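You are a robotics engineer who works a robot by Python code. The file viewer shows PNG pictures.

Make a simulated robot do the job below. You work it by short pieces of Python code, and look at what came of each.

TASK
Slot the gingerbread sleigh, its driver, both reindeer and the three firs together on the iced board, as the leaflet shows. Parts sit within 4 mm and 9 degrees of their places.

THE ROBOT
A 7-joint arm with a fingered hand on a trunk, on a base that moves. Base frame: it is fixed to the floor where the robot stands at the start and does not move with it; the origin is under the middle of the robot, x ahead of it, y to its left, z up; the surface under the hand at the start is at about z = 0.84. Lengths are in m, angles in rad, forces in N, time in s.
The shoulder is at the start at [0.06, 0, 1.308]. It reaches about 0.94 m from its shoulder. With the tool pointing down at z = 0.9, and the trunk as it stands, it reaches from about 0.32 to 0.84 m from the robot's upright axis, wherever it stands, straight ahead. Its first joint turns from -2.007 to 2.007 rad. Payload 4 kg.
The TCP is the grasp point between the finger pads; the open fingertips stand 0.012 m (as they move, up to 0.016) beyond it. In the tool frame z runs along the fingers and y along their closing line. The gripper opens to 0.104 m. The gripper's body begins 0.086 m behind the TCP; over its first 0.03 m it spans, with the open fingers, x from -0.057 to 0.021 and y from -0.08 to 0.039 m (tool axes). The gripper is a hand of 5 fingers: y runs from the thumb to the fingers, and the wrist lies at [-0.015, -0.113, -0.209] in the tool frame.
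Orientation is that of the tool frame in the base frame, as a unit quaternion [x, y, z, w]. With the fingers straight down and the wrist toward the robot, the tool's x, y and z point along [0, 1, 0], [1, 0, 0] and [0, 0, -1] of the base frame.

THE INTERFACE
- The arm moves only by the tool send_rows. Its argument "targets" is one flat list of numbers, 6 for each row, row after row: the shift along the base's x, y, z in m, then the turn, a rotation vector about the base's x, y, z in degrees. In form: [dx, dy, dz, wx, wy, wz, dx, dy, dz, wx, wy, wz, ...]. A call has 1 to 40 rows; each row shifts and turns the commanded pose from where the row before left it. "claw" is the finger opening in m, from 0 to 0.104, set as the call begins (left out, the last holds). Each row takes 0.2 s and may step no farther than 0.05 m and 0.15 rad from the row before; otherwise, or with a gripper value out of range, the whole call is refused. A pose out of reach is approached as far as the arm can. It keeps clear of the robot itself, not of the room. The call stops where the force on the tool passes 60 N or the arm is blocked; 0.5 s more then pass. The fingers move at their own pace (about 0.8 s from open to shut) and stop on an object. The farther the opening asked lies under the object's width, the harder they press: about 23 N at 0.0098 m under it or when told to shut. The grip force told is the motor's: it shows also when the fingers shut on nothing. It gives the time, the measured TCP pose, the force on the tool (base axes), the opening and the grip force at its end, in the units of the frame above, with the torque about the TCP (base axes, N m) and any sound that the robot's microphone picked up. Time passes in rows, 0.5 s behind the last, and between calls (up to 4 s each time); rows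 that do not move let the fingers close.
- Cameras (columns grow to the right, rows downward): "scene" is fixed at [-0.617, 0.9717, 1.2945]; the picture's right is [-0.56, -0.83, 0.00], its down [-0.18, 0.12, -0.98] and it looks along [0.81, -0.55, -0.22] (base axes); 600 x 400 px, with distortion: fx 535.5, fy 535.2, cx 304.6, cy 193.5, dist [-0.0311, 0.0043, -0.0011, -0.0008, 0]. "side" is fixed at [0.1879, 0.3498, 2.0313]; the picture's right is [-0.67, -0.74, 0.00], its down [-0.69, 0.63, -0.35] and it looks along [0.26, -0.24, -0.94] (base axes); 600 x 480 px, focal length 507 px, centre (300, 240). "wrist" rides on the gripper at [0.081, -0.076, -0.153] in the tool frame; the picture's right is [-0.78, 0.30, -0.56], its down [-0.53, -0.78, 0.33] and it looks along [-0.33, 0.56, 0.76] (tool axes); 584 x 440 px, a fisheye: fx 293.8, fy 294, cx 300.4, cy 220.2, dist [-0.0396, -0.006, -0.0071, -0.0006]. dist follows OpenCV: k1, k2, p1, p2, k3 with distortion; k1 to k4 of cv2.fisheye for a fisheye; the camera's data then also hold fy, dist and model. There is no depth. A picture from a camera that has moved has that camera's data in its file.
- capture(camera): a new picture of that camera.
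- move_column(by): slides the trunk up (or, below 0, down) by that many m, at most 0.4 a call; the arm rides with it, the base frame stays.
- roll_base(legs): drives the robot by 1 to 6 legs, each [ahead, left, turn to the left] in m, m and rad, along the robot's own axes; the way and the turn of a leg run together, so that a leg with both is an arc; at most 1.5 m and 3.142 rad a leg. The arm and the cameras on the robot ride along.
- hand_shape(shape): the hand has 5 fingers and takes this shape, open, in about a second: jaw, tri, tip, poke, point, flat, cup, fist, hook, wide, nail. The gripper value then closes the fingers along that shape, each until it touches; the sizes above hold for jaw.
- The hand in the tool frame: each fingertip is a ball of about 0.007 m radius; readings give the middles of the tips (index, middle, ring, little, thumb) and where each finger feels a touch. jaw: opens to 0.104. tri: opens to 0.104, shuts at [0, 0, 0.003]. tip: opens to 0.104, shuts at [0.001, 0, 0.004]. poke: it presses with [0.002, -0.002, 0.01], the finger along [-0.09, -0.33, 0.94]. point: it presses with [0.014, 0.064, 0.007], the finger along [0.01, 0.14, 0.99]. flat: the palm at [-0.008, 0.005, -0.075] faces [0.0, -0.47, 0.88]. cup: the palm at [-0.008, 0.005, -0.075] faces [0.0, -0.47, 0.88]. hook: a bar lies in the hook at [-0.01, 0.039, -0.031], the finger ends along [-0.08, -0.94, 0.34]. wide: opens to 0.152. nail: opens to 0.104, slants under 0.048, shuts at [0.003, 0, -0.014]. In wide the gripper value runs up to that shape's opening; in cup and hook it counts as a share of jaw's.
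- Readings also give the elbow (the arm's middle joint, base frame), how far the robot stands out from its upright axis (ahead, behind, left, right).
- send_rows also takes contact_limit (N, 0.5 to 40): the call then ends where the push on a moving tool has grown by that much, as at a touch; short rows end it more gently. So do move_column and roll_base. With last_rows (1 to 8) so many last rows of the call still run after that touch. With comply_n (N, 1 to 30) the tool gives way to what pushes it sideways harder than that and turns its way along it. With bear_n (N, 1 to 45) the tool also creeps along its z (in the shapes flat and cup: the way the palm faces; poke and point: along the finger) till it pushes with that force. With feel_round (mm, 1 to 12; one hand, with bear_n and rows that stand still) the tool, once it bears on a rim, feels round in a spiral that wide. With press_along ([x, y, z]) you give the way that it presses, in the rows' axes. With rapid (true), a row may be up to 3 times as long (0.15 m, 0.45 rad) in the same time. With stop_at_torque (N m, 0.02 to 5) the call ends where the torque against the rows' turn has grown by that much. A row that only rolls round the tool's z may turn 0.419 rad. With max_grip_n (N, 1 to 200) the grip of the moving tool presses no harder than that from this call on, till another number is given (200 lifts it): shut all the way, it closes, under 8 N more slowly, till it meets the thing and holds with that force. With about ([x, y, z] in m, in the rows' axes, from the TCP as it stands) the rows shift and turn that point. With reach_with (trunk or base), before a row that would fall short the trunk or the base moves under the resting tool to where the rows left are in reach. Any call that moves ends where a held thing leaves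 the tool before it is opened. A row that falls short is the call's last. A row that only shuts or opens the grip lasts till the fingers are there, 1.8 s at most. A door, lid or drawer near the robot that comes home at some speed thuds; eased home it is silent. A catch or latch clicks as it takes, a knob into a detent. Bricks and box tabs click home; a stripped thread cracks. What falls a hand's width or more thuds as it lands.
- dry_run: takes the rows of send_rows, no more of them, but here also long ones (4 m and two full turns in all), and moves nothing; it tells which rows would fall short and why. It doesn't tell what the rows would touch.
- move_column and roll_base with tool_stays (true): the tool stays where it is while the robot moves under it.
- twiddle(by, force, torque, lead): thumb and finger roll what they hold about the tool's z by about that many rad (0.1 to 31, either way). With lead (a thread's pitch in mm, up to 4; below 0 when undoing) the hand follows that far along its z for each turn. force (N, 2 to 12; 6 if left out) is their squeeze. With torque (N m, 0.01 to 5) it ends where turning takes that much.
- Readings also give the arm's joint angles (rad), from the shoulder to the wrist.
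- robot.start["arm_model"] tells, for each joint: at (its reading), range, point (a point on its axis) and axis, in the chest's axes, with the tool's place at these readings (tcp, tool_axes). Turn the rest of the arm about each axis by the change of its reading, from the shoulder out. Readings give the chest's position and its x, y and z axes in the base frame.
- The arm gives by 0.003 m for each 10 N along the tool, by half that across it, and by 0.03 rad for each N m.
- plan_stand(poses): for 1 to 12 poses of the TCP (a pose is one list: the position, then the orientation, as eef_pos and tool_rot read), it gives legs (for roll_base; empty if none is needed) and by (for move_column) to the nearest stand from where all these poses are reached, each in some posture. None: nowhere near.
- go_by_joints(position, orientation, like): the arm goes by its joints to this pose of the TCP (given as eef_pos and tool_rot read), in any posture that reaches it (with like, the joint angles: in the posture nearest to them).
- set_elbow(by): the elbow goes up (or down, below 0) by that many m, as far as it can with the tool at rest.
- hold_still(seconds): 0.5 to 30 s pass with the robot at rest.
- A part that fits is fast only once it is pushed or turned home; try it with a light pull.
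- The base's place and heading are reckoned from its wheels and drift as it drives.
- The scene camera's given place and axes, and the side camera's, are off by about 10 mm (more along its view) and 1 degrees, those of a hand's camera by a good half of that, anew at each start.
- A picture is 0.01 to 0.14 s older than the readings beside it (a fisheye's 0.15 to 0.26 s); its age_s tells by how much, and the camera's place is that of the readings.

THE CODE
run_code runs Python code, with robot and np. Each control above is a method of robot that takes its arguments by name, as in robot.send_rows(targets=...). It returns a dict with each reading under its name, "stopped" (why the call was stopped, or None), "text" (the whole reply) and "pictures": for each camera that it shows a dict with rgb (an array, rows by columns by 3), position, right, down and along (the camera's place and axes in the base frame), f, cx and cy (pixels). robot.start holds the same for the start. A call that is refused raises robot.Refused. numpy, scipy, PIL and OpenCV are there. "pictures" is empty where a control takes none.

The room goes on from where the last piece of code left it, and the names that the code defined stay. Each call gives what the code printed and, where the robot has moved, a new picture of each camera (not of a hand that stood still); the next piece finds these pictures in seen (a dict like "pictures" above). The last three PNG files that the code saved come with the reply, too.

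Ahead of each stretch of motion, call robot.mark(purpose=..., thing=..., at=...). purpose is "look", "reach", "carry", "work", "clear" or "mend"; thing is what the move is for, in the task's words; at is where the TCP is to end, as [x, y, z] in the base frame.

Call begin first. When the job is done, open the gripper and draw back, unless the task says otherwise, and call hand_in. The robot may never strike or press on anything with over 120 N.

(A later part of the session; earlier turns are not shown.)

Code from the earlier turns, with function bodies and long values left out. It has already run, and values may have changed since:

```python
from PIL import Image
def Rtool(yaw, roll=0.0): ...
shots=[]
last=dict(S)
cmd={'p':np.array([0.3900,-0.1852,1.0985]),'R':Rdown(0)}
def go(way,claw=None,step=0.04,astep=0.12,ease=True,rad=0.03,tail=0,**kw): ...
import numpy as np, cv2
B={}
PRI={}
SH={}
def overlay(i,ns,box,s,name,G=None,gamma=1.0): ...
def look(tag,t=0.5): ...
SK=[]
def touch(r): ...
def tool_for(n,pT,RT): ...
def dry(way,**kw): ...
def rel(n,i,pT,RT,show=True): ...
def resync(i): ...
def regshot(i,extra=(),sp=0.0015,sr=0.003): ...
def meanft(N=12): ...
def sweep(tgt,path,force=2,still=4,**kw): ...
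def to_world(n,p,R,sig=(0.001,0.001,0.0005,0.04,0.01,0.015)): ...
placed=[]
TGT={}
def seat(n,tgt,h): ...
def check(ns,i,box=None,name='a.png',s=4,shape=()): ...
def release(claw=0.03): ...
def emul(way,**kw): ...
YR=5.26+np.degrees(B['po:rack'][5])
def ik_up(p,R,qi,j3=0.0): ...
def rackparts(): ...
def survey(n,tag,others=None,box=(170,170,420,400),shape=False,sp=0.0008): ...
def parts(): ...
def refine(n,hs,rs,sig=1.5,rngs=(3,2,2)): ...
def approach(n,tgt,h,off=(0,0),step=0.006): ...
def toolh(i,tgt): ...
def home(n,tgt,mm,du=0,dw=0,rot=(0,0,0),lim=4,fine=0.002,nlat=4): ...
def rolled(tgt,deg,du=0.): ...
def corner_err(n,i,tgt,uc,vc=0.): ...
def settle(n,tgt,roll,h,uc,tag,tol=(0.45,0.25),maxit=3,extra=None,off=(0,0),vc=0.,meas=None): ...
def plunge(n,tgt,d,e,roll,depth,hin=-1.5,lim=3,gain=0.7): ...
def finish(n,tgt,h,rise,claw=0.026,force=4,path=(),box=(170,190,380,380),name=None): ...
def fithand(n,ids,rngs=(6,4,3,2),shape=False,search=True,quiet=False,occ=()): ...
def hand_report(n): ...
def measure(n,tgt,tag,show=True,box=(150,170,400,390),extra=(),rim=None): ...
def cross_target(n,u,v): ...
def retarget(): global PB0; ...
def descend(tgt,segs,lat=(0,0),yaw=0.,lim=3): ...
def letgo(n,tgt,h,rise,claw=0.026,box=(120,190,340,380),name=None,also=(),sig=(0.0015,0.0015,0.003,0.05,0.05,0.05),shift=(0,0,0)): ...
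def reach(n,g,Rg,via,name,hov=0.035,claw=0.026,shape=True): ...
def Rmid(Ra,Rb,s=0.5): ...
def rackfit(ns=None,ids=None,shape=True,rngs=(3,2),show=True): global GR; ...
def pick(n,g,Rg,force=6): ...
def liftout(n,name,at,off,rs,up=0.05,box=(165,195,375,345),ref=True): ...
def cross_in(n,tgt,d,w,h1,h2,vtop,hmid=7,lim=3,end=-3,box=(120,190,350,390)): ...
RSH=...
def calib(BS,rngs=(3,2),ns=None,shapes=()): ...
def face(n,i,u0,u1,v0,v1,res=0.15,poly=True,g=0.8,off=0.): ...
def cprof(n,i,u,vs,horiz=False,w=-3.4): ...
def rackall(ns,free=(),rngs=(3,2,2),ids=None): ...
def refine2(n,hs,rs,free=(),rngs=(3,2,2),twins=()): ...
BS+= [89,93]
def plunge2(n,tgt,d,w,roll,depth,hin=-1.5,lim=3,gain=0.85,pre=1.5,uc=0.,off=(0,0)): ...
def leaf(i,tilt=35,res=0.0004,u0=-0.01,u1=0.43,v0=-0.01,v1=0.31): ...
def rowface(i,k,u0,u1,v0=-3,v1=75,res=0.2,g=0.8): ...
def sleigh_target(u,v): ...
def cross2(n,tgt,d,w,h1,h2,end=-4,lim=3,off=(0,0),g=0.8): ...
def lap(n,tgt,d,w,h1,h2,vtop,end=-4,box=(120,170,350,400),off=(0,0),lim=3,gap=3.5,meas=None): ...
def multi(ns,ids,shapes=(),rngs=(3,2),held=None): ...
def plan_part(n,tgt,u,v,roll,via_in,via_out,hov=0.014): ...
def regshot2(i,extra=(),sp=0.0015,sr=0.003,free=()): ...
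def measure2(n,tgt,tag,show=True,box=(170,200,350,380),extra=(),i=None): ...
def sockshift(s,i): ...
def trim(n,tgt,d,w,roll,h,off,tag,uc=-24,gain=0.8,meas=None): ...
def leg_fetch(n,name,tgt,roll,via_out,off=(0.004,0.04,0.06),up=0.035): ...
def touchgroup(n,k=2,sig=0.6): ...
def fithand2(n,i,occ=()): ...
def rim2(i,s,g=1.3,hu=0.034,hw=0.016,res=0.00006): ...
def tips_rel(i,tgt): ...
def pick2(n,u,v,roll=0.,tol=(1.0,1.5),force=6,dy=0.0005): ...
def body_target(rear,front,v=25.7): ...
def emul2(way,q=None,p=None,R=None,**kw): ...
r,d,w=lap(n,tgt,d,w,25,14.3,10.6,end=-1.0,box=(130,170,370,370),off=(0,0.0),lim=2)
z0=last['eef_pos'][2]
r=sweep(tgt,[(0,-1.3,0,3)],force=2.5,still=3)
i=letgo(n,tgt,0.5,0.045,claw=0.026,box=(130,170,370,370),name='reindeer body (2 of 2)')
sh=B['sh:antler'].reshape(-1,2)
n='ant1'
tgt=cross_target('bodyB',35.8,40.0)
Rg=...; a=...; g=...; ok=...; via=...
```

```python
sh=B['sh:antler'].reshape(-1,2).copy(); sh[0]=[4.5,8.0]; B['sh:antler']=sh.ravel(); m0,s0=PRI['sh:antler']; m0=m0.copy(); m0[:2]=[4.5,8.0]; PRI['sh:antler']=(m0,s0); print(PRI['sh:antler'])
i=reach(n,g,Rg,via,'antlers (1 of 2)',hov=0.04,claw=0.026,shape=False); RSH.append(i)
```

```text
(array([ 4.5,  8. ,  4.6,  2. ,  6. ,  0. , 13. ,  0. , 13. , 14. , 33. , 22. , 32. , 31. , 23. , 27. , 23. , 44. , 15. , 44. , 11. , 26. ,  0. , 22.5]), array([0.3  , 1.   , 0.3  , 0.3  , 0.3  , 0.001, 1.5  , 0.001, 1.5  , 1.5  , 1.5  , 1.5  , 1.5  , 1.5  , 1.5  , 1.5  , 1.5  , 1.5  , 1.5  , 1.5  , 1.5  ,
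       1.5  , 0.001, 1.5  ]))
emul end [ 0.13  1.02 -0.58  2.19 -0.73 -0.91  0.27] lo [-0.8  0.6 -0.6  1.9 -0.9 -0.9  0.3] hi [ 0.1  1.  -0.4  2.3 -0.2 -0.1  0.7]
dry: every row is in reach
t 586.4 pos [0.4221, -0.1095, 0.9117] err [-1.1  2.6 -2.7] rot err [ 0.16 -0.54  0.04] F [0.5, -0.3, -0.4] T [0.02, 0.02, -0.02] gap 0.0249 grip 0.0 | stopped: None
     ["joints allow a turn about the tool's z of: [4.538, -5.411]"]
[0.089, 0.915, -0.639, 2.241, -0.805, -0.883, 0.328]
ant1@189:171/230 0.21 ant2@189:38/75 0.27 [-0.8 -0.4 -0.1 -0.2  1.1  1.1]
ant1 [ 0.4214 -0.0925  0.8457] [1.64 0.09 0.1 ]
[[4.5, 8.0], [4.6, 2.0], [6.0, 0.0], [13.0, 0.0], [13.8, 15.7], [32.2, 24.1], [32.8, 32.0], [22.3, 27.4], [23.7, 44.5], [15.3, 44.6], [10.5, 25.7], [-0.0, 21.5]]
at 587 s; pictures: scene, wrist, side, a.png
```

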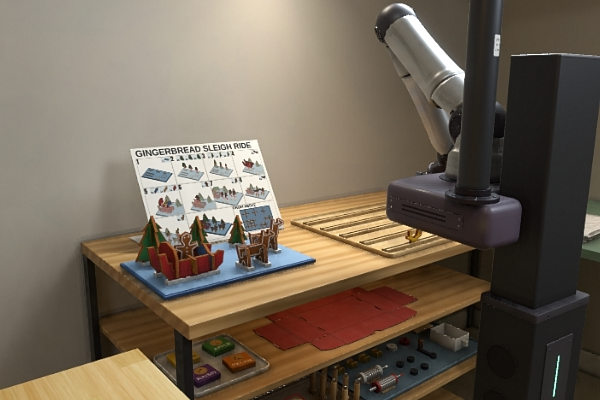

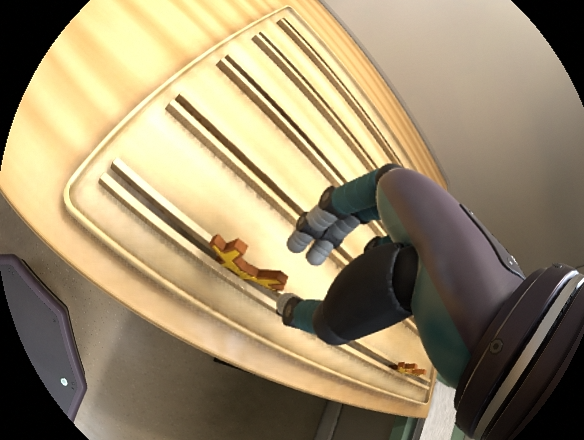

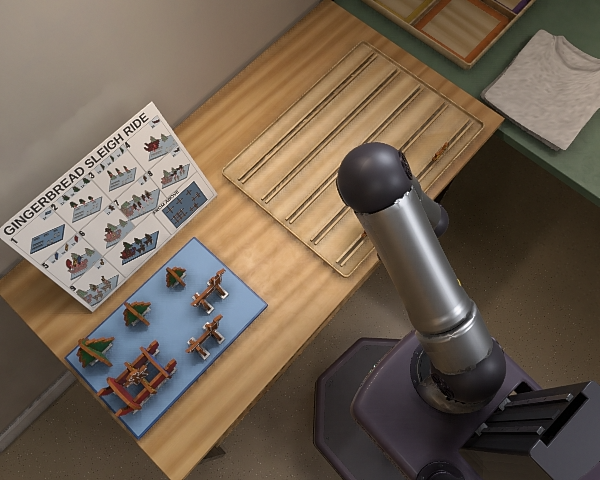

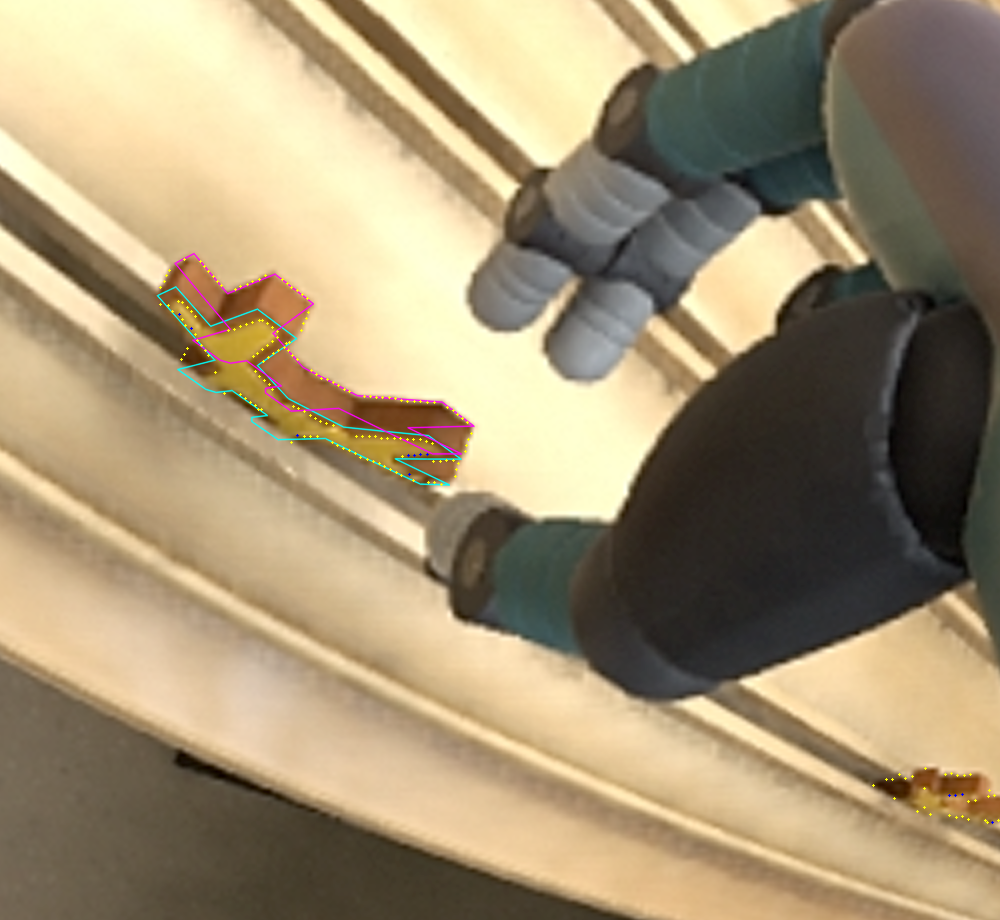

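```python
i=pick2(n,20.5,24.8,roll=12,tol=(1.0,1.2),dy=0.002); overlay(i,[n+'_r'],(190,200,350,330),6,'a.png',gamma=0.8)
```

```text
t 588.1 pos [0.4268, -0.1129, 0.8766] err [ 2.1 -0.9  2.2] rot err [-0.18 -0.07 -0.01] F [0.0, -0.3, 0.9] T [0.03, 0.02, 0.01] gap 0.0249 grip 0.0 | stopped: None
     ["joints allow a turn about the tool's z of: [1.396, -5.411]"]
   at [0.7 1.6 1.1] ant1@190:178/265 0.32
t 590.3 pos [0.4269, -0.1129, 0.8766] err [ 0.6 -0.4  1.1] rot err [-0.26 -0.03 -0.04] F [0.3, 0.3, 1.4] T [0.02, -0.01, 0.02] gap 0.0026 grip 6.3 | stopped: None
     ['mean force: [-0.24, -0.2, 0.01]', 'touch: [[0.0095, 0.0028, 0.0036], [-0.0089, 0.0013, 0.0029], -, -, [0.0004, -0.0051, 0.0034]]', "joints allow a turn about the tool's z of: [1.396, -5.411]"]
ant1 in tool [27.  -3.6 24.9] turned [0. 0. 0.] pinch at [21.9  3.7 26.1]
['touch: [[0.0086, 0.0009, 0.0043], [-0.0094, 0.0021, 0.003], -, -, [0.0, -0.0043, 0.0029]]']
at 591 s; pictures: scene, wrist, side, a.png
```

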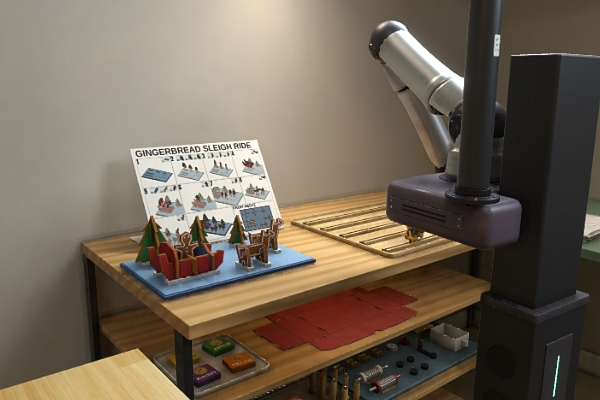

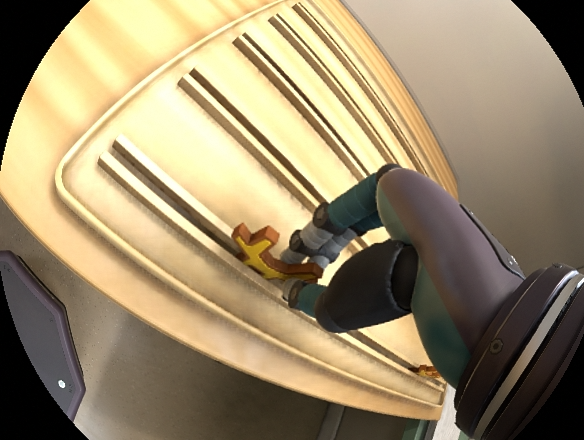

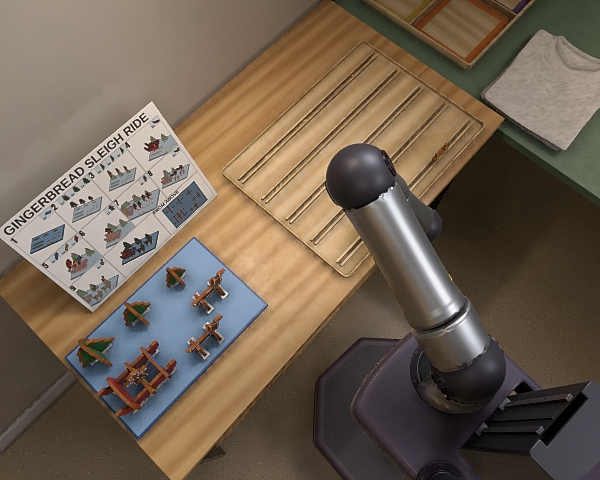

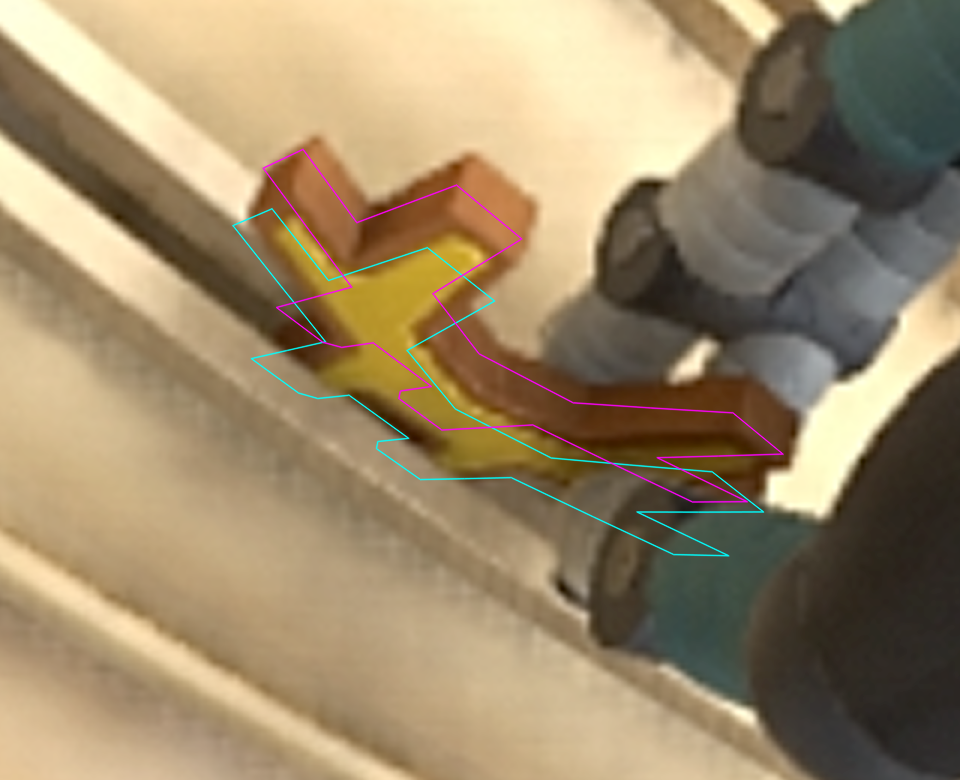

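```python
i=liftout(n,'antlers (1 of 2)',a,(0.004,0.04,0.07),None,up=0.035,box=(200,205,345,320),ref=False)
G=fithand2(n,i); overlay(i,[n],(210,205,340,310),7,'a.png',G,gamma=0.8); Image.fromarray(face(n,i,-42,42,-8,52,res=0.1)).save('b.png')
```

```text
t 592.3 pos [0.4308, -0.0736, 0.9436] err [-0.2 -0.5 -2.2] rot err [-0.02  0.44  0.02] F [-0.3, 0.5, -0.9] T [-0.02, 0.0, -0.01] gap 0.0028 grip 6.0 | stopped: None
     ['touch: [[0.0092, 0.001, 0.0045], [-0.0093, 0.0014, 0.003], -, -, [-0.0003, -0.0049, 0.0025]]', "joints allow a turn about the tool's z of: [4.363, -5.585]"]
ant1 in tool [25.6 -4.7 24.6] turned [-7.1 -0.5  2.1] pinch at [21.   0.9 25.6]
    ant1@192:204/250 0.32
['touch: [[0.0093, 0.0012, 0.004], [-0.0088, 0.0017, 0.0031], -, -, [0.0004, -0.0049, 0.0031]]']
ant1 in tool [25.7 -4.8 24.2] turned [-7.  -0.6  2.1] pinch at [21.2  1.1 25.2]
    ant1@192:204/250 0.32 126 touch [ 0.3 -0.9] [0.26 0.22 0.4  0.26 0.22 0.18]
at 593 s; pictures: scene, wrist, side, a.png, b.png
```

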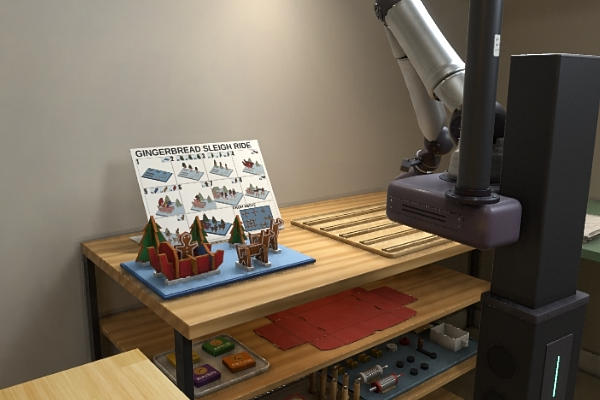

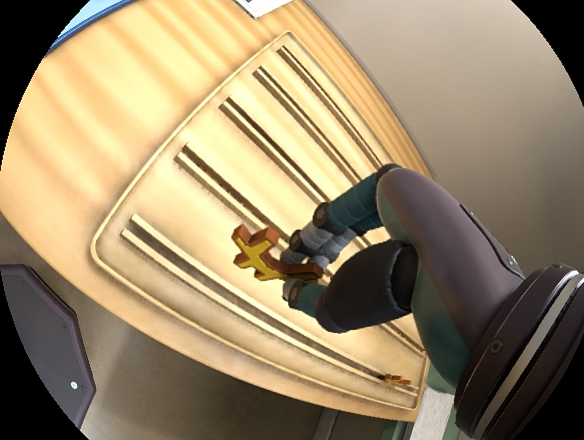

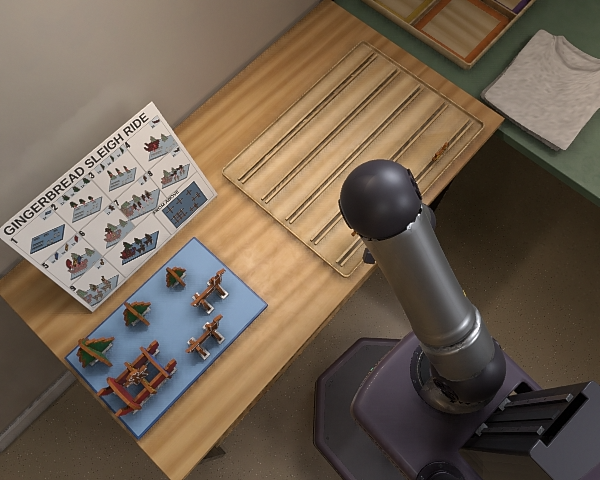

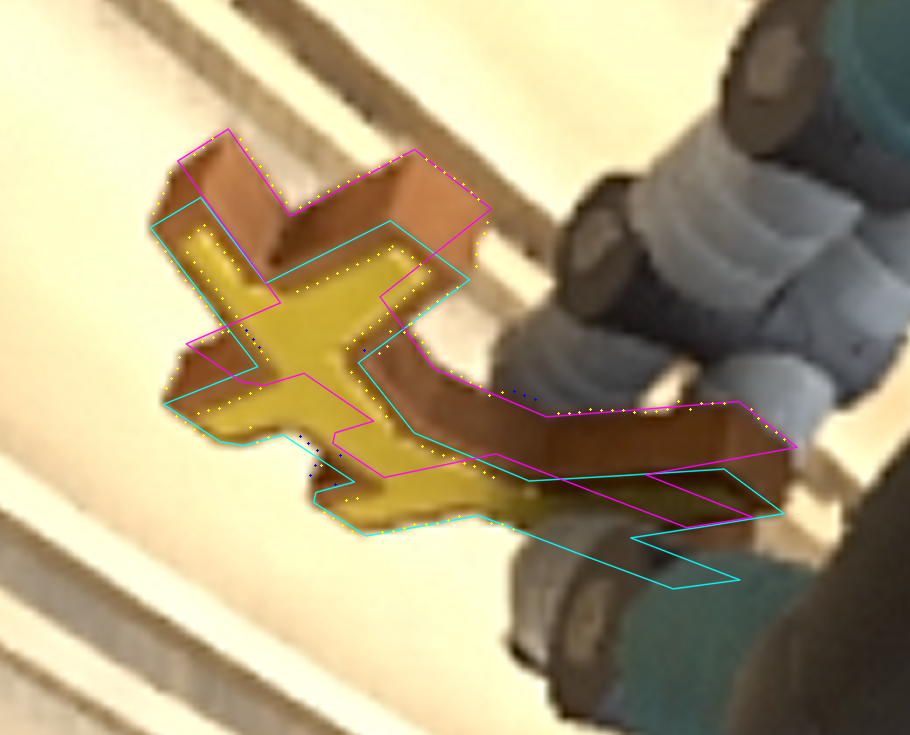

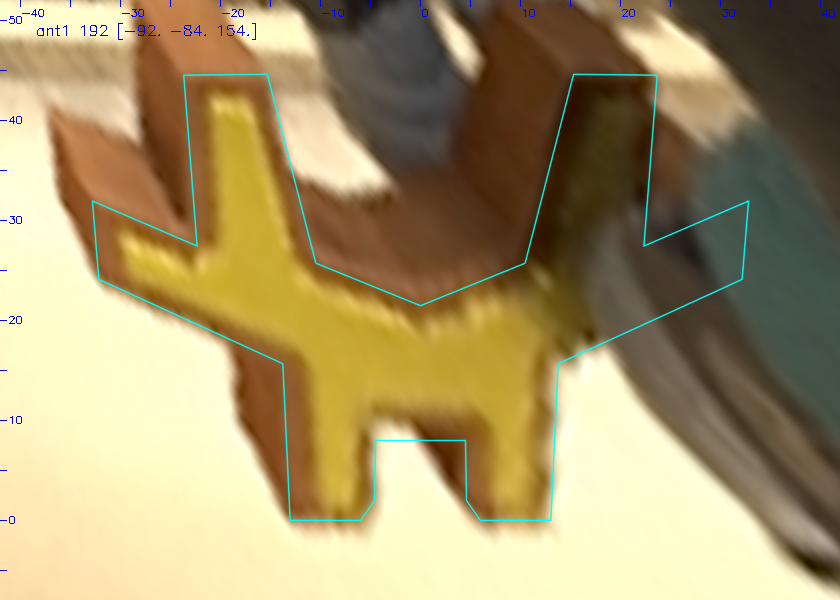

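```python
sh=B['sh:antler'].reshape(-1,2).copy(); sh[0]=[4.5,10.0]; B['sh:antler']=sh.ravel(); m0,s0=PRI['sh:antler']; m0=m0.copy(); m0[:2]=[4.5,10.0]; PRI['sh:antler']=(m0,s0)
print([k for k in B if 'ice' in k or 'col' in k or 'ins' in k or 'th' in k][:20])
G=refine2(n,[192],[106,107,147,157,189],twins=('ant2',))
G=fithand2(n,192); overlay(192,[n],(210,205,340,310),7,'a.png',G,gamma=0.8)
```

```text
['ice', 'th:rail', 'th:skL', 'th:skM', 'th:skS', 'th:skside', 'th:skleg', 'ice:red', 'ice:blue', 'ice:yellow', 'ice:brown']
ant1_192@192:212/258 0.27 ant1_r@106:175/227 0.17 ant2@106:46/84 0.33 ant1_r@107:236/288 0.17 ant1_r@147:115/164 0.18 ant2@147:10/67 0.41 ant2@157:150/205 0.14 ant1_r@189:168/229 0.20 ant2@189:39/75 0.28
[[4.7, 10.3], [4.2, 1.8], [6.0, -0.0], [12.9, -0.0], [13.3, 16.3], [31.9, 23.9], [32.8, 32.0], [22.3, 27.8], [23.8, 44.2], [15.4, 44.4], [10.6, 26.2], [0.0, 21.9]] {}
ant1 in tool [26.  -5.2 23.7] turned [-7.3 -0.3  2.3] pinch at [21.5  1.3 25. ]
ant1 in tool [26.  -5.3 23.5] turned [-7.2 -0.2  2.3] pinch at [21.6  1.4 24.8]
    ant1@192:213/260 0.27 155 touch [ 0.9 -0.5] [0.26 0.21 0.38 0.24 0.19 0.18]
at 593 s; pictures: a.png
```

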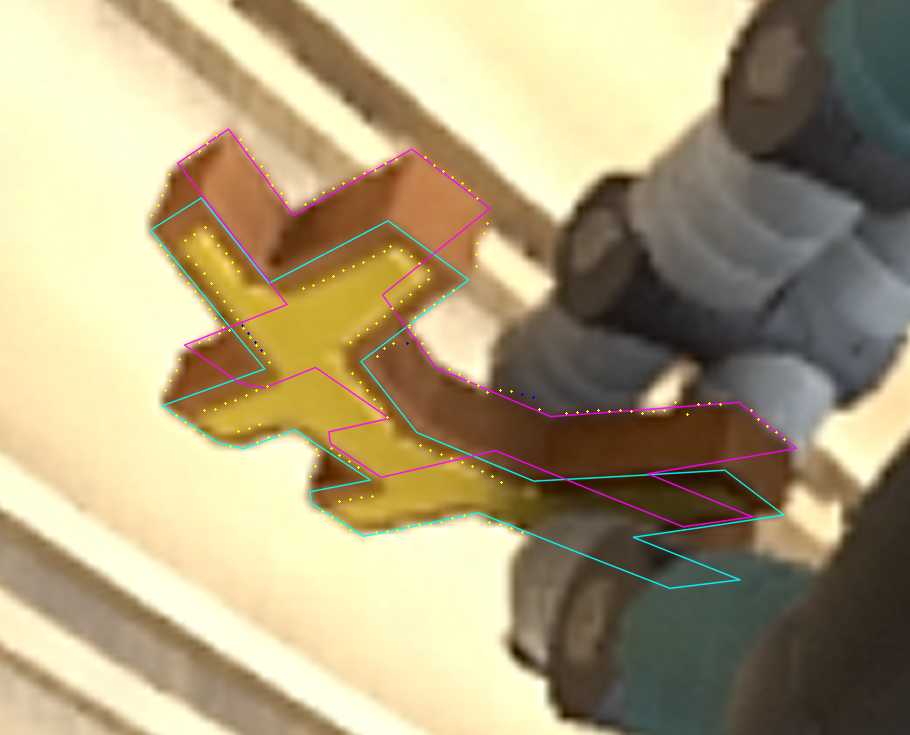

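```python
tgt=cross_target('bodyB',35.8,37.9); TGT[n]=tgt
a,A=tool_for(n,tgt[0]+tgt[1][:,2]*0.030,tgt[1]); print(a,A.round(2))
way=[(np.array([0.47,0.18,0.995]),Rmid(cmd['R'],A,0.7)),(a+[0.0,-0.05,0.022],A),(a+[0,0,0.013],A),(a,A)]
emul(way+[(a-[0,0,0.033],A)],rad=0.04)
if dry(way+[(a-[0,0,0.033],A)],rad=0.04):
    r=go(way,rad=0.04); print(r['joint angles'])
    i,d,w=measure(n,tgt,n+'_hover',extra=placed,box=(170,170,370,370))
```

```text
[0.50064726 0.35081016 0.97815824] [[-0.98 -0.05  0.2 ]
 [-0.02  0.99  0.11]
 [-0.2   0.1  -0.97]]
emul end [-0.51  0.83 -0.27  1.85 -1.53 -0.82  0.44] lo [-0.5  0.6 -0.6  1.8 -1.7 -0.9  0.3] hi [-0.   0.8 -0.3  2.3 -0.8 -0.7  0.6]
dry: every row is in reach
t 596.9 pos [0.5008, 0.3519, 0.9769] err [ 0.2  1.1 -1.3] rot err [-0.27 -0.08 -0.12] F [0.1, -0.7, -0.5] T [-0.02, -0.02, 0.02] gap 0.0021 grip 6.1 | stopped: None
     ['touch: [[0.0077, 0.0005, 0.0039], [-0.0089, 0.003, 0.0042], -, -, [0.0004, -0.0046, 0.0031]]', "joints allow a turn about the tool's z of: [4.712, -4.887]"]
[-0.532, 0.75, -0.281, 1.861, -1.593, -0.813, 0.525]
ant1 in tool [26.2 -7.  22.1] turned [-8.   0.5  4.6] pinch at [21.9  2.  23.9]
    ant1@193:211/268 0.24
    board fit 1521 0.24 [-0.4  0.4  1.7 -3.8  1.9 -2.1] tool [19.59  1.02 58.43]
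REL ant1 offset u,w,v mm [-1.75 -2.4  30.93] rot deg [-1.18  0.81  2.1 ]
at 597 s; pictures: scene, wrist, side, a.png
```

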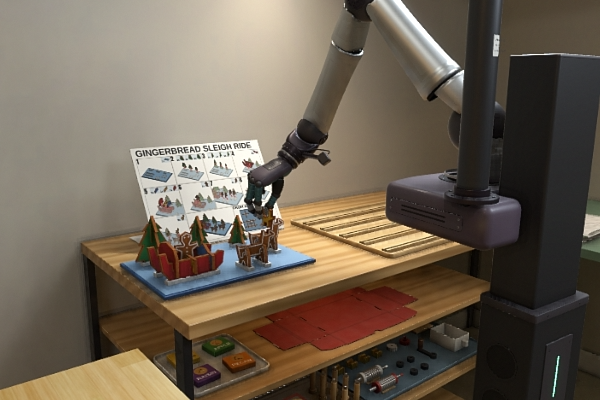

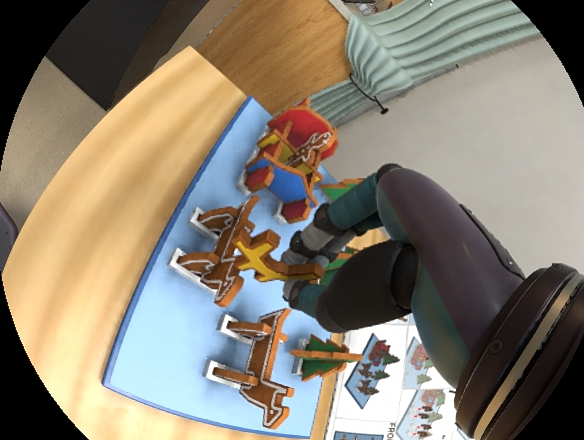

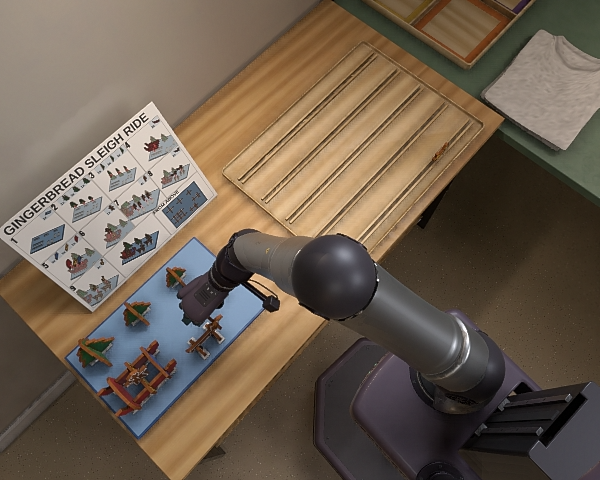

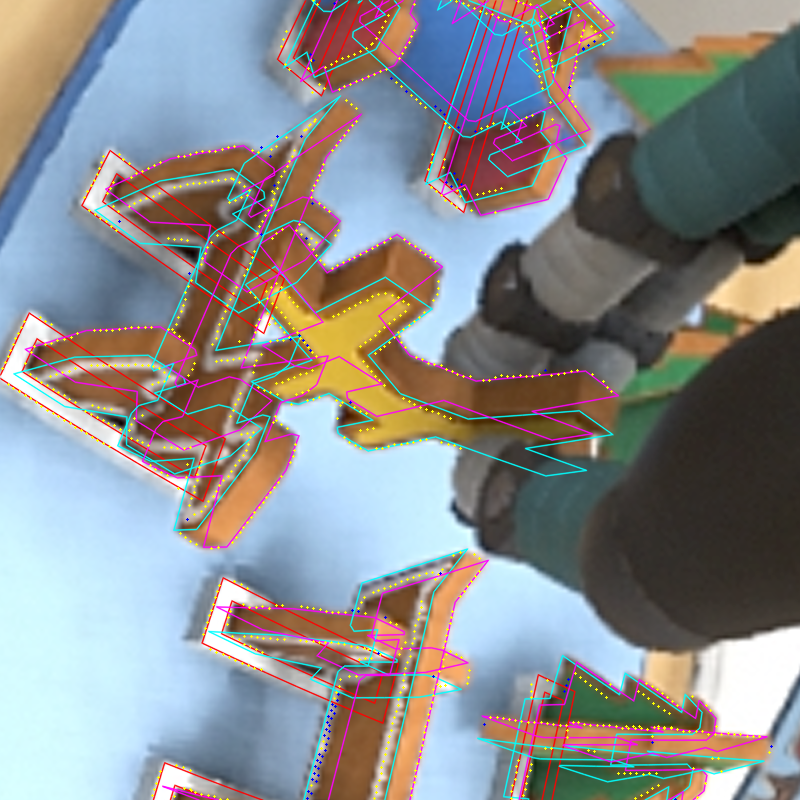

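```python
G=fithand2(n,i,occ=placed+SK); d,w=rel(n,i,*tgt); print(touch(last), shots[i]['read']['fingertips'], shots[192]['read']['fingertips'])
a1=overlay(192,[],(215,210,335,310),6,None,gamma=0.8); a2=overlay(193,[],(215,210,335,310),6,None,gamma=0.8); Image.fromarray(np.hstack([a1,a2])).save('a.png')
overlay(i,[n,'bodyB'],(200,190,340,320),7,'b.png',G,gamma=0.8)
```

```text
ant1 in tool [25.9 -6.7 23. ] turned [-8.3  0.5  4.7] pinch at [21.4  1.5 24.7]
    ant1@193:209/264 0.25 150 touch [0.7 1.4] [0.28 0.21 0.39 0.24 0.21 0.18]
REL ant1 offset u,w,v mm [-1.32 -2.06 30.2 ] rot deg [-1.45  0.86  2.18]
['touch: [[0.0081, 0.0008, 0.0045], [-0.009, 0.0029, 0.0039], -, -, [-0.0005, -0.0054, 0.0029]]'] [[0.0081, 0.0071, 0.0038], [-0.0089, 0.0079, 0.0042], [-0.0246, -0.0041, -0.0658], [-0.0375, -0.006, -0.0708], [-0.0006, -0.0108, 0.0033]] [[0.0081, 0.0071, 0.0038], [-0.0092, 0.0076, 0.0036], [-0.0252, -0.0052, -0.065], [-0.0375, -0.006, -0.0708], [0.0005, -0.0104, 0.0024]]
at 597 s; pictures: a.png, b.png
```

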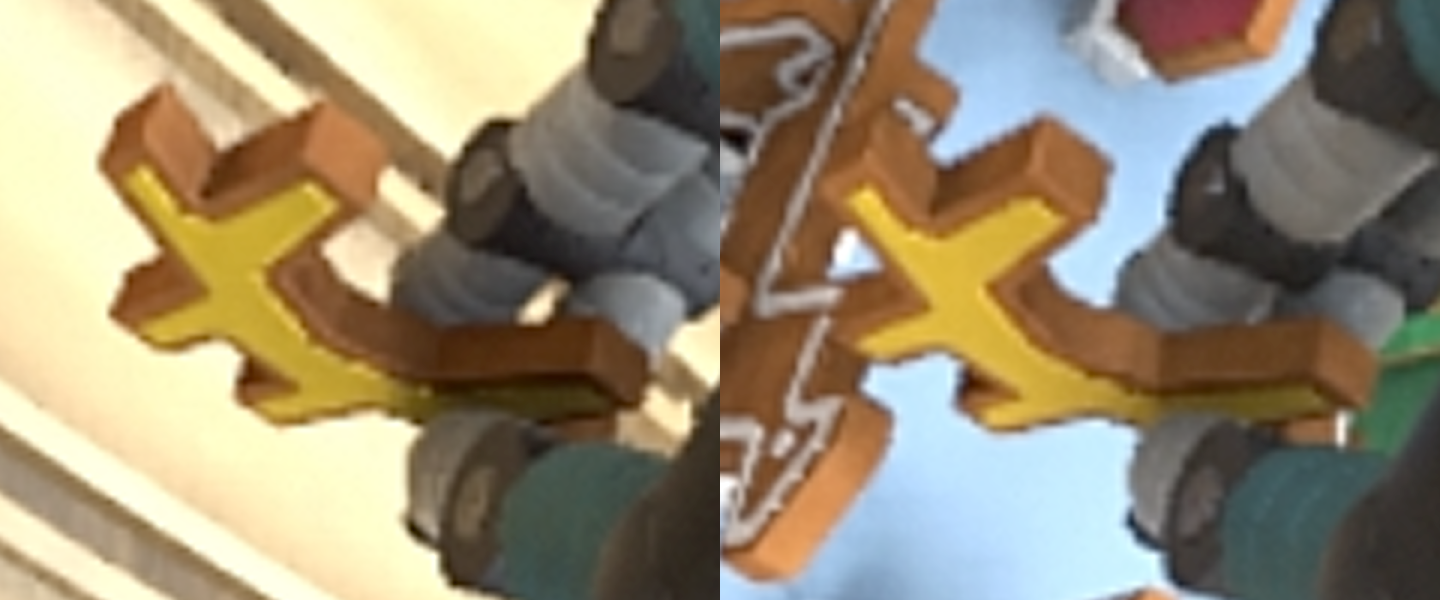

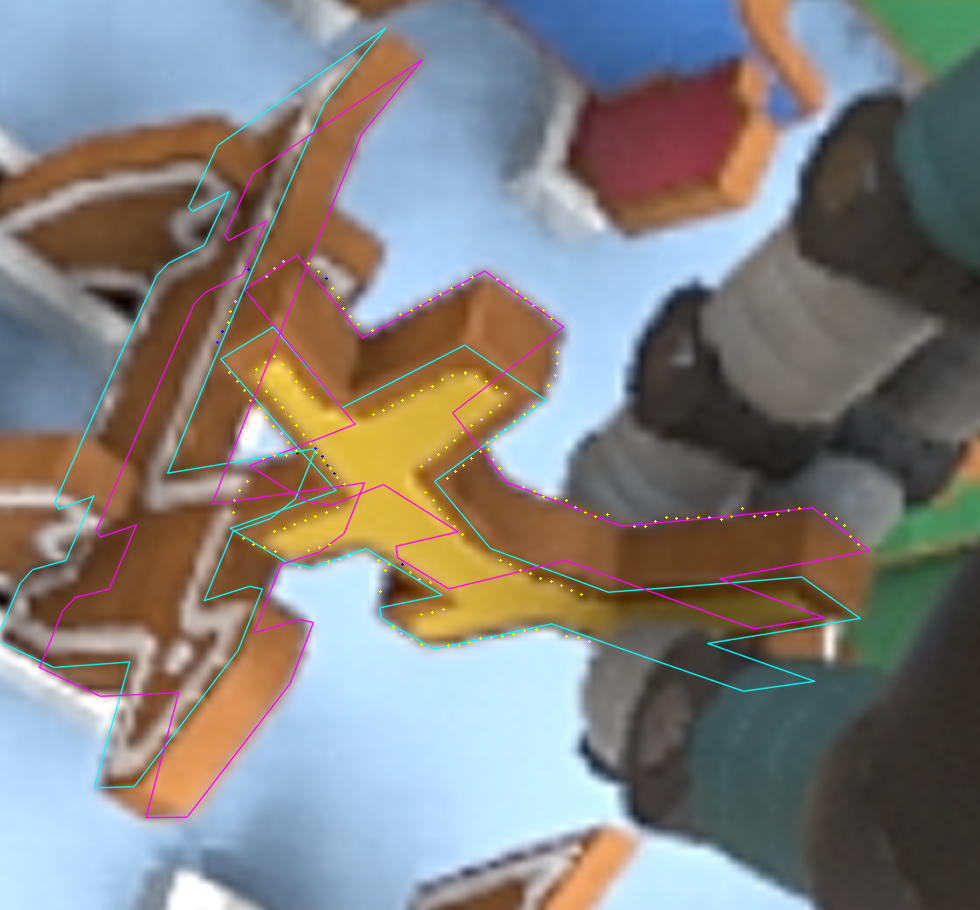

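```python
def meas3(n,tgt,tag,extra=(),show=True,box=(180,170,360,340)):
    i=look(tag); fithand(n,[i],quiet=True); GB=regshot(i,extra); G=fithand2(n,i,occ=list(extra)+SK); resync(i)
    print('    tool',((cmd['p']-tgt[0])@tgt[1]*1000).round(2)); d,w=rel(n,i,*tgt)
    if show: overlay(i,[n,HOST],box,5,'a.png',G,gamma=0.8)
    return i,d,w
HOST='bodyB'
r,d,w=lap(n,tgt,d,w,20.7,10.4,10.3,end=-1.0,box=(180,170,360,340),off=(0,0.0),lim=2,meas=meas3); print(last['mean force'])
```

```text
t 599.1 pos [0.5029, 0.3512, 0.9615] err [ 2.6 -0.4 -0.1] rot err [ 0.11 -0.13 -0.11] F [-0.3, 0.1, 0.3] T [0.03, 0.01, -0.03] gap 0.0013 grip 6.5 | stopped: None
     ['touch: [[0.0074, 0.0011, 0.0044], [-0.0086, 0.0026, 0.0039], -, -, [-0.0003, -0.0044, 0.0041]]', "joints allow a turn about the tool's z of: [1.92, -4.887]"]
   went down 15.3
ant1 in tool [25.7 -5.1 24.3] turned [-6.1  0.4  3.6] pinch at [20.8  1.1 25.7]
    ant1@194:200/250 0.26 142 touch [0.5 0.9] [0.31 0.22 0.43 0.25 0.23 0.19]
    tool [21.12  1.34 42.93]
REL ant1 offset u,w,v mm [ 0.67  0.6  13.59] rot deg [ 0.6   0.87 -0.83]
   slot top [ 0.83  0.49 23.89]
t 602.3 pos [0.501, 0.3521, 0.9477] err [0. 0. 0.] rot err [0.11 0.07 0.21] F [0.4, 0.2, 1.0] T [0.01, 0.01, 0.0] gap 0.0013 grip 6.3 | stopped: stopped in row 9: the force on the tool changed by as much as was asked; the commanded pose now lies on the row's line, as far along as the tool got
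     ['touch: [[0.0081, 0.0006, 0.0035], [-0.0095, 0.0015, 0.0039], -, -, [-0.0004, -0.0044, 0.0047]]', "joints allow a turn about the tool's z of: [1.745, -4.887]", "stopped in row 9: the force on the tool changed by as much as was asked; the commanded pose now lies on the row's line, as far along as the tool got"]
   went down 13.5
ant1 in tool [26.5 -5.4 22.3] turned [-5.3  2.7  3.9] pinch at [21.2  1.7 24.7]
    ant1@195:166/216 0.19 126 touch [1.7 0.3] [0.34 0.23 0.44 0.28 0.28 0.2 ]
    tool [20.86  1.01 29.65]
REL ant1 offset u,w,v mm [-0.98 -0.46  2.25] rot deg [1.46 3.47 0.58]
t 602.8 pos [0.5011, 0.3521, 0.9478] err [ 0.3  1.8 -1.3] rot err [ 0.17 -0.42 -0.05] F [0.6, 0.5, 0.4] T [-0.01, -0.01, 0.03] gap 0.0013 grip 6.2 | stopped: None
     ['mean force: [0.51, 0.25, 0.64]', 'touch: [[0.0087, 0.0018, 0.0044], [-0.0098, 0.0024, 0.0041], -, -, [-0.0001, -0.0049, 0.0044]]']
[0.51, 0.25, 0.64]
at 603 s; pictures: scene, wrist, side, a.png
```

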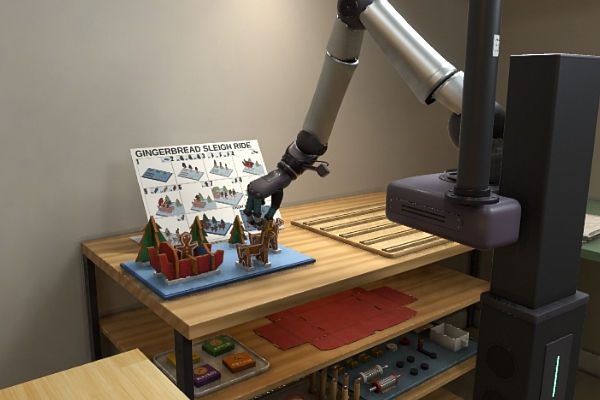

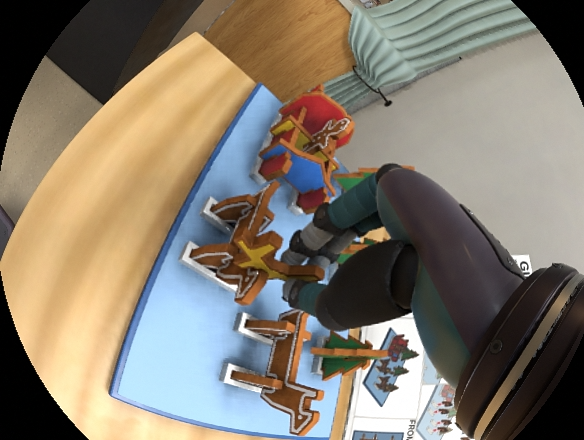

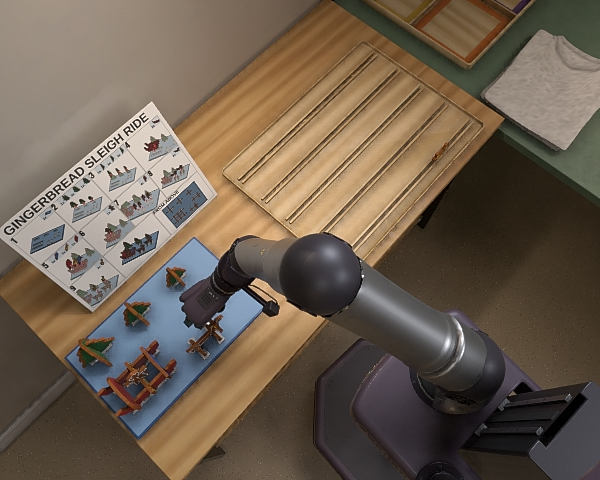

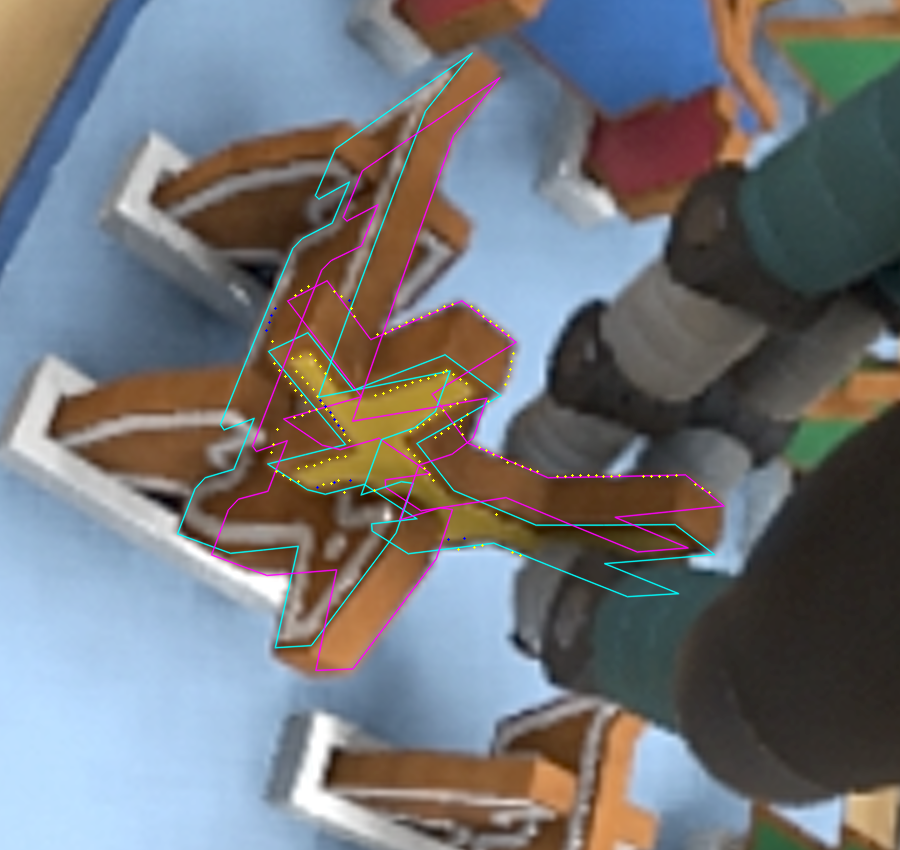

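```python
i=letgo(n,tgt,0.0,0.042,claw=0.026,box=(170,170,360,340),name='antlers (1 of 2)',sig=(0.0015,0.0015,0.003,0.07,0.07,0.07)); BS.append(i)
Image.fromarray(face(n,i,-42,42,-25,52,res=0.1)).save('b.png')
```

```text
t 604.4 pos [0.5011, 0.3521, 0.9476] err [ 0.3  1.8 -1.5] rot err [ 0.17 -0.42 -0.05] F [0.4, 0.7, 0.1] T [0.0, 0.02, 0.0] gap 0.0236 grip 0.0 | stopped: None
     ['mean force: [-0.05, -0.05, -0.02]', "joints allow a turn about the tool's z of: [1.745, -4.887]"]
t 605.6 pos [0.5007, 0.3531, 0.9901] err [-0.1  2.8 -1. ] rot err [ 0.18 -0.41 -0.16] F [-0.7, -0.3, -0.3] T [-0.01, 0.01, 0.01] gap 0.0236 grip 0.1 | stopped: None
     ["joints allow a turn about the tool's z of: [4.712, -4.887]"]
PLACED ant1 offset [-0.13  0.43  2.25] rot [ 0.15  0.8  -3.08]
     ant1@196:176/233 0.25
at 606 s; pictures: scene, wrist, side, a.png, b.png
```

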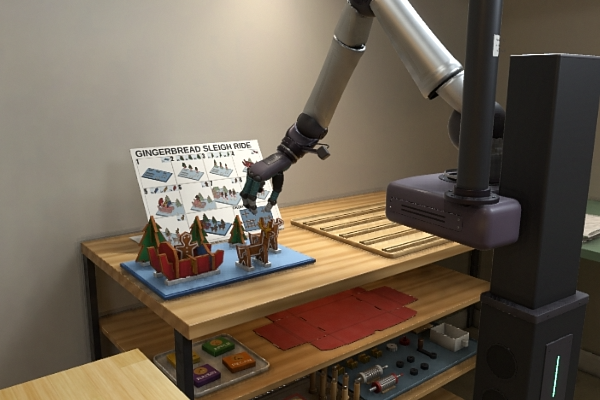

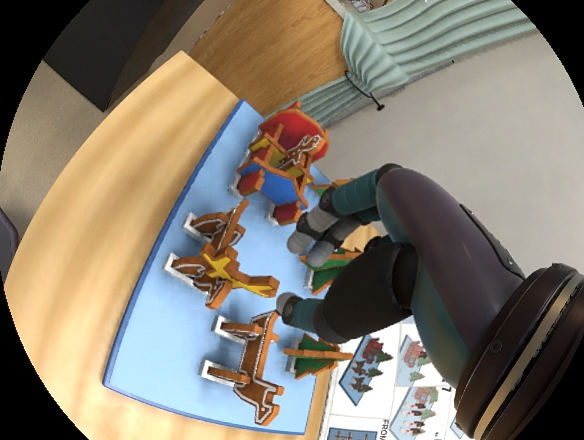

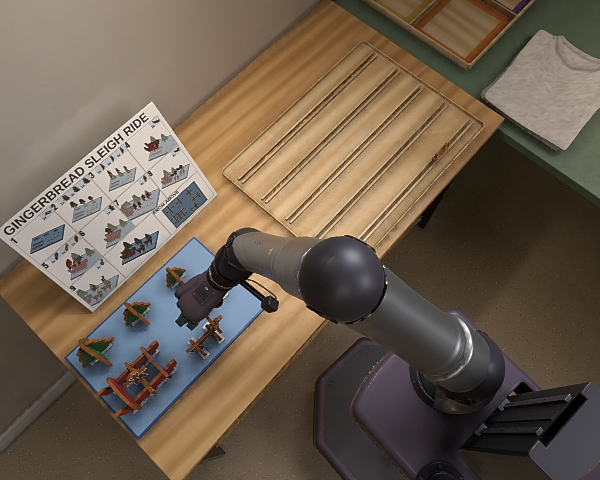

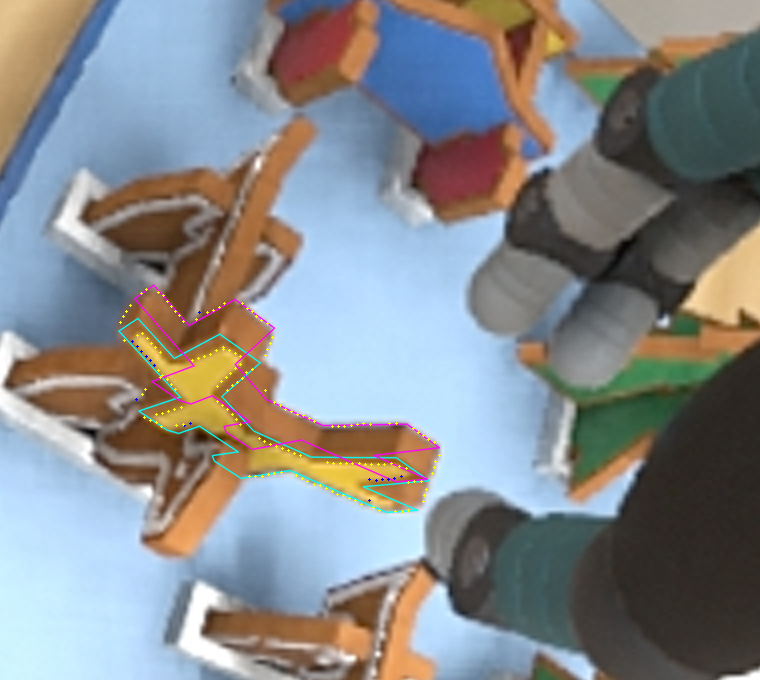

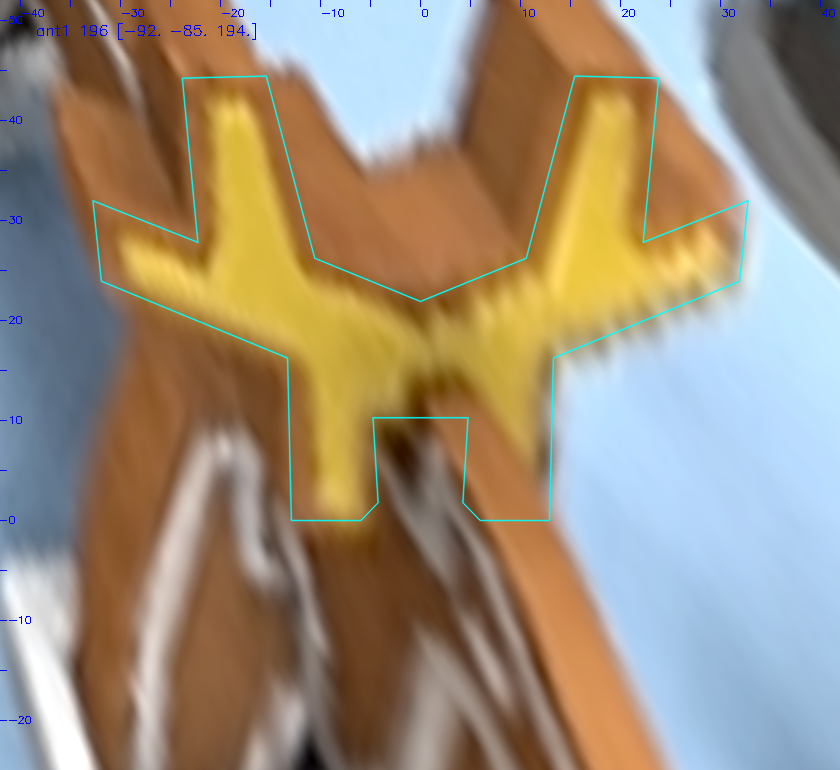

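```python
n='ant2'; tgt=cross_target('bodyA',35.8,37.9); TGT[n]=tgt; HOST='bodyA'
g,Rg,via,a,A,ok=plan_part(n,tgt,20.5,24.8,12,[((0.497,0.29,0.998),0.03),((0.46,-0.28,0.96),0.92)],[((0.52,0.08,0.99),0.7)])
print(g,a,ok)
```

```text
emul end [ 0.68  1.28 -0.68  1.3  -1.38 -0.96  0.84] lo [-0.5  0.6 -0.7  1.3 -1.7 -1.   0.4] hi [ 0.7  1.3 -0.3  2.1 -1.4 -0.8  0.9]
dry: every row is in reach
emul end [-0.41  0.94 -0.37  1.6  -1.79 -0.93  0.59] lo [-0.5  0.6 -0.7  1.3 -1.9 -1.   0.4] hi [ 0.7  1.3 -0.3  2.1 -1.4 -0.8  0.9]
dry: every row is in reach
[ 0.45204284 -0.40119386  0.8745621 ] [0.57786587 0.27709973 0.94864761] True
at 606 s; pictures: scene, wrist, side
```

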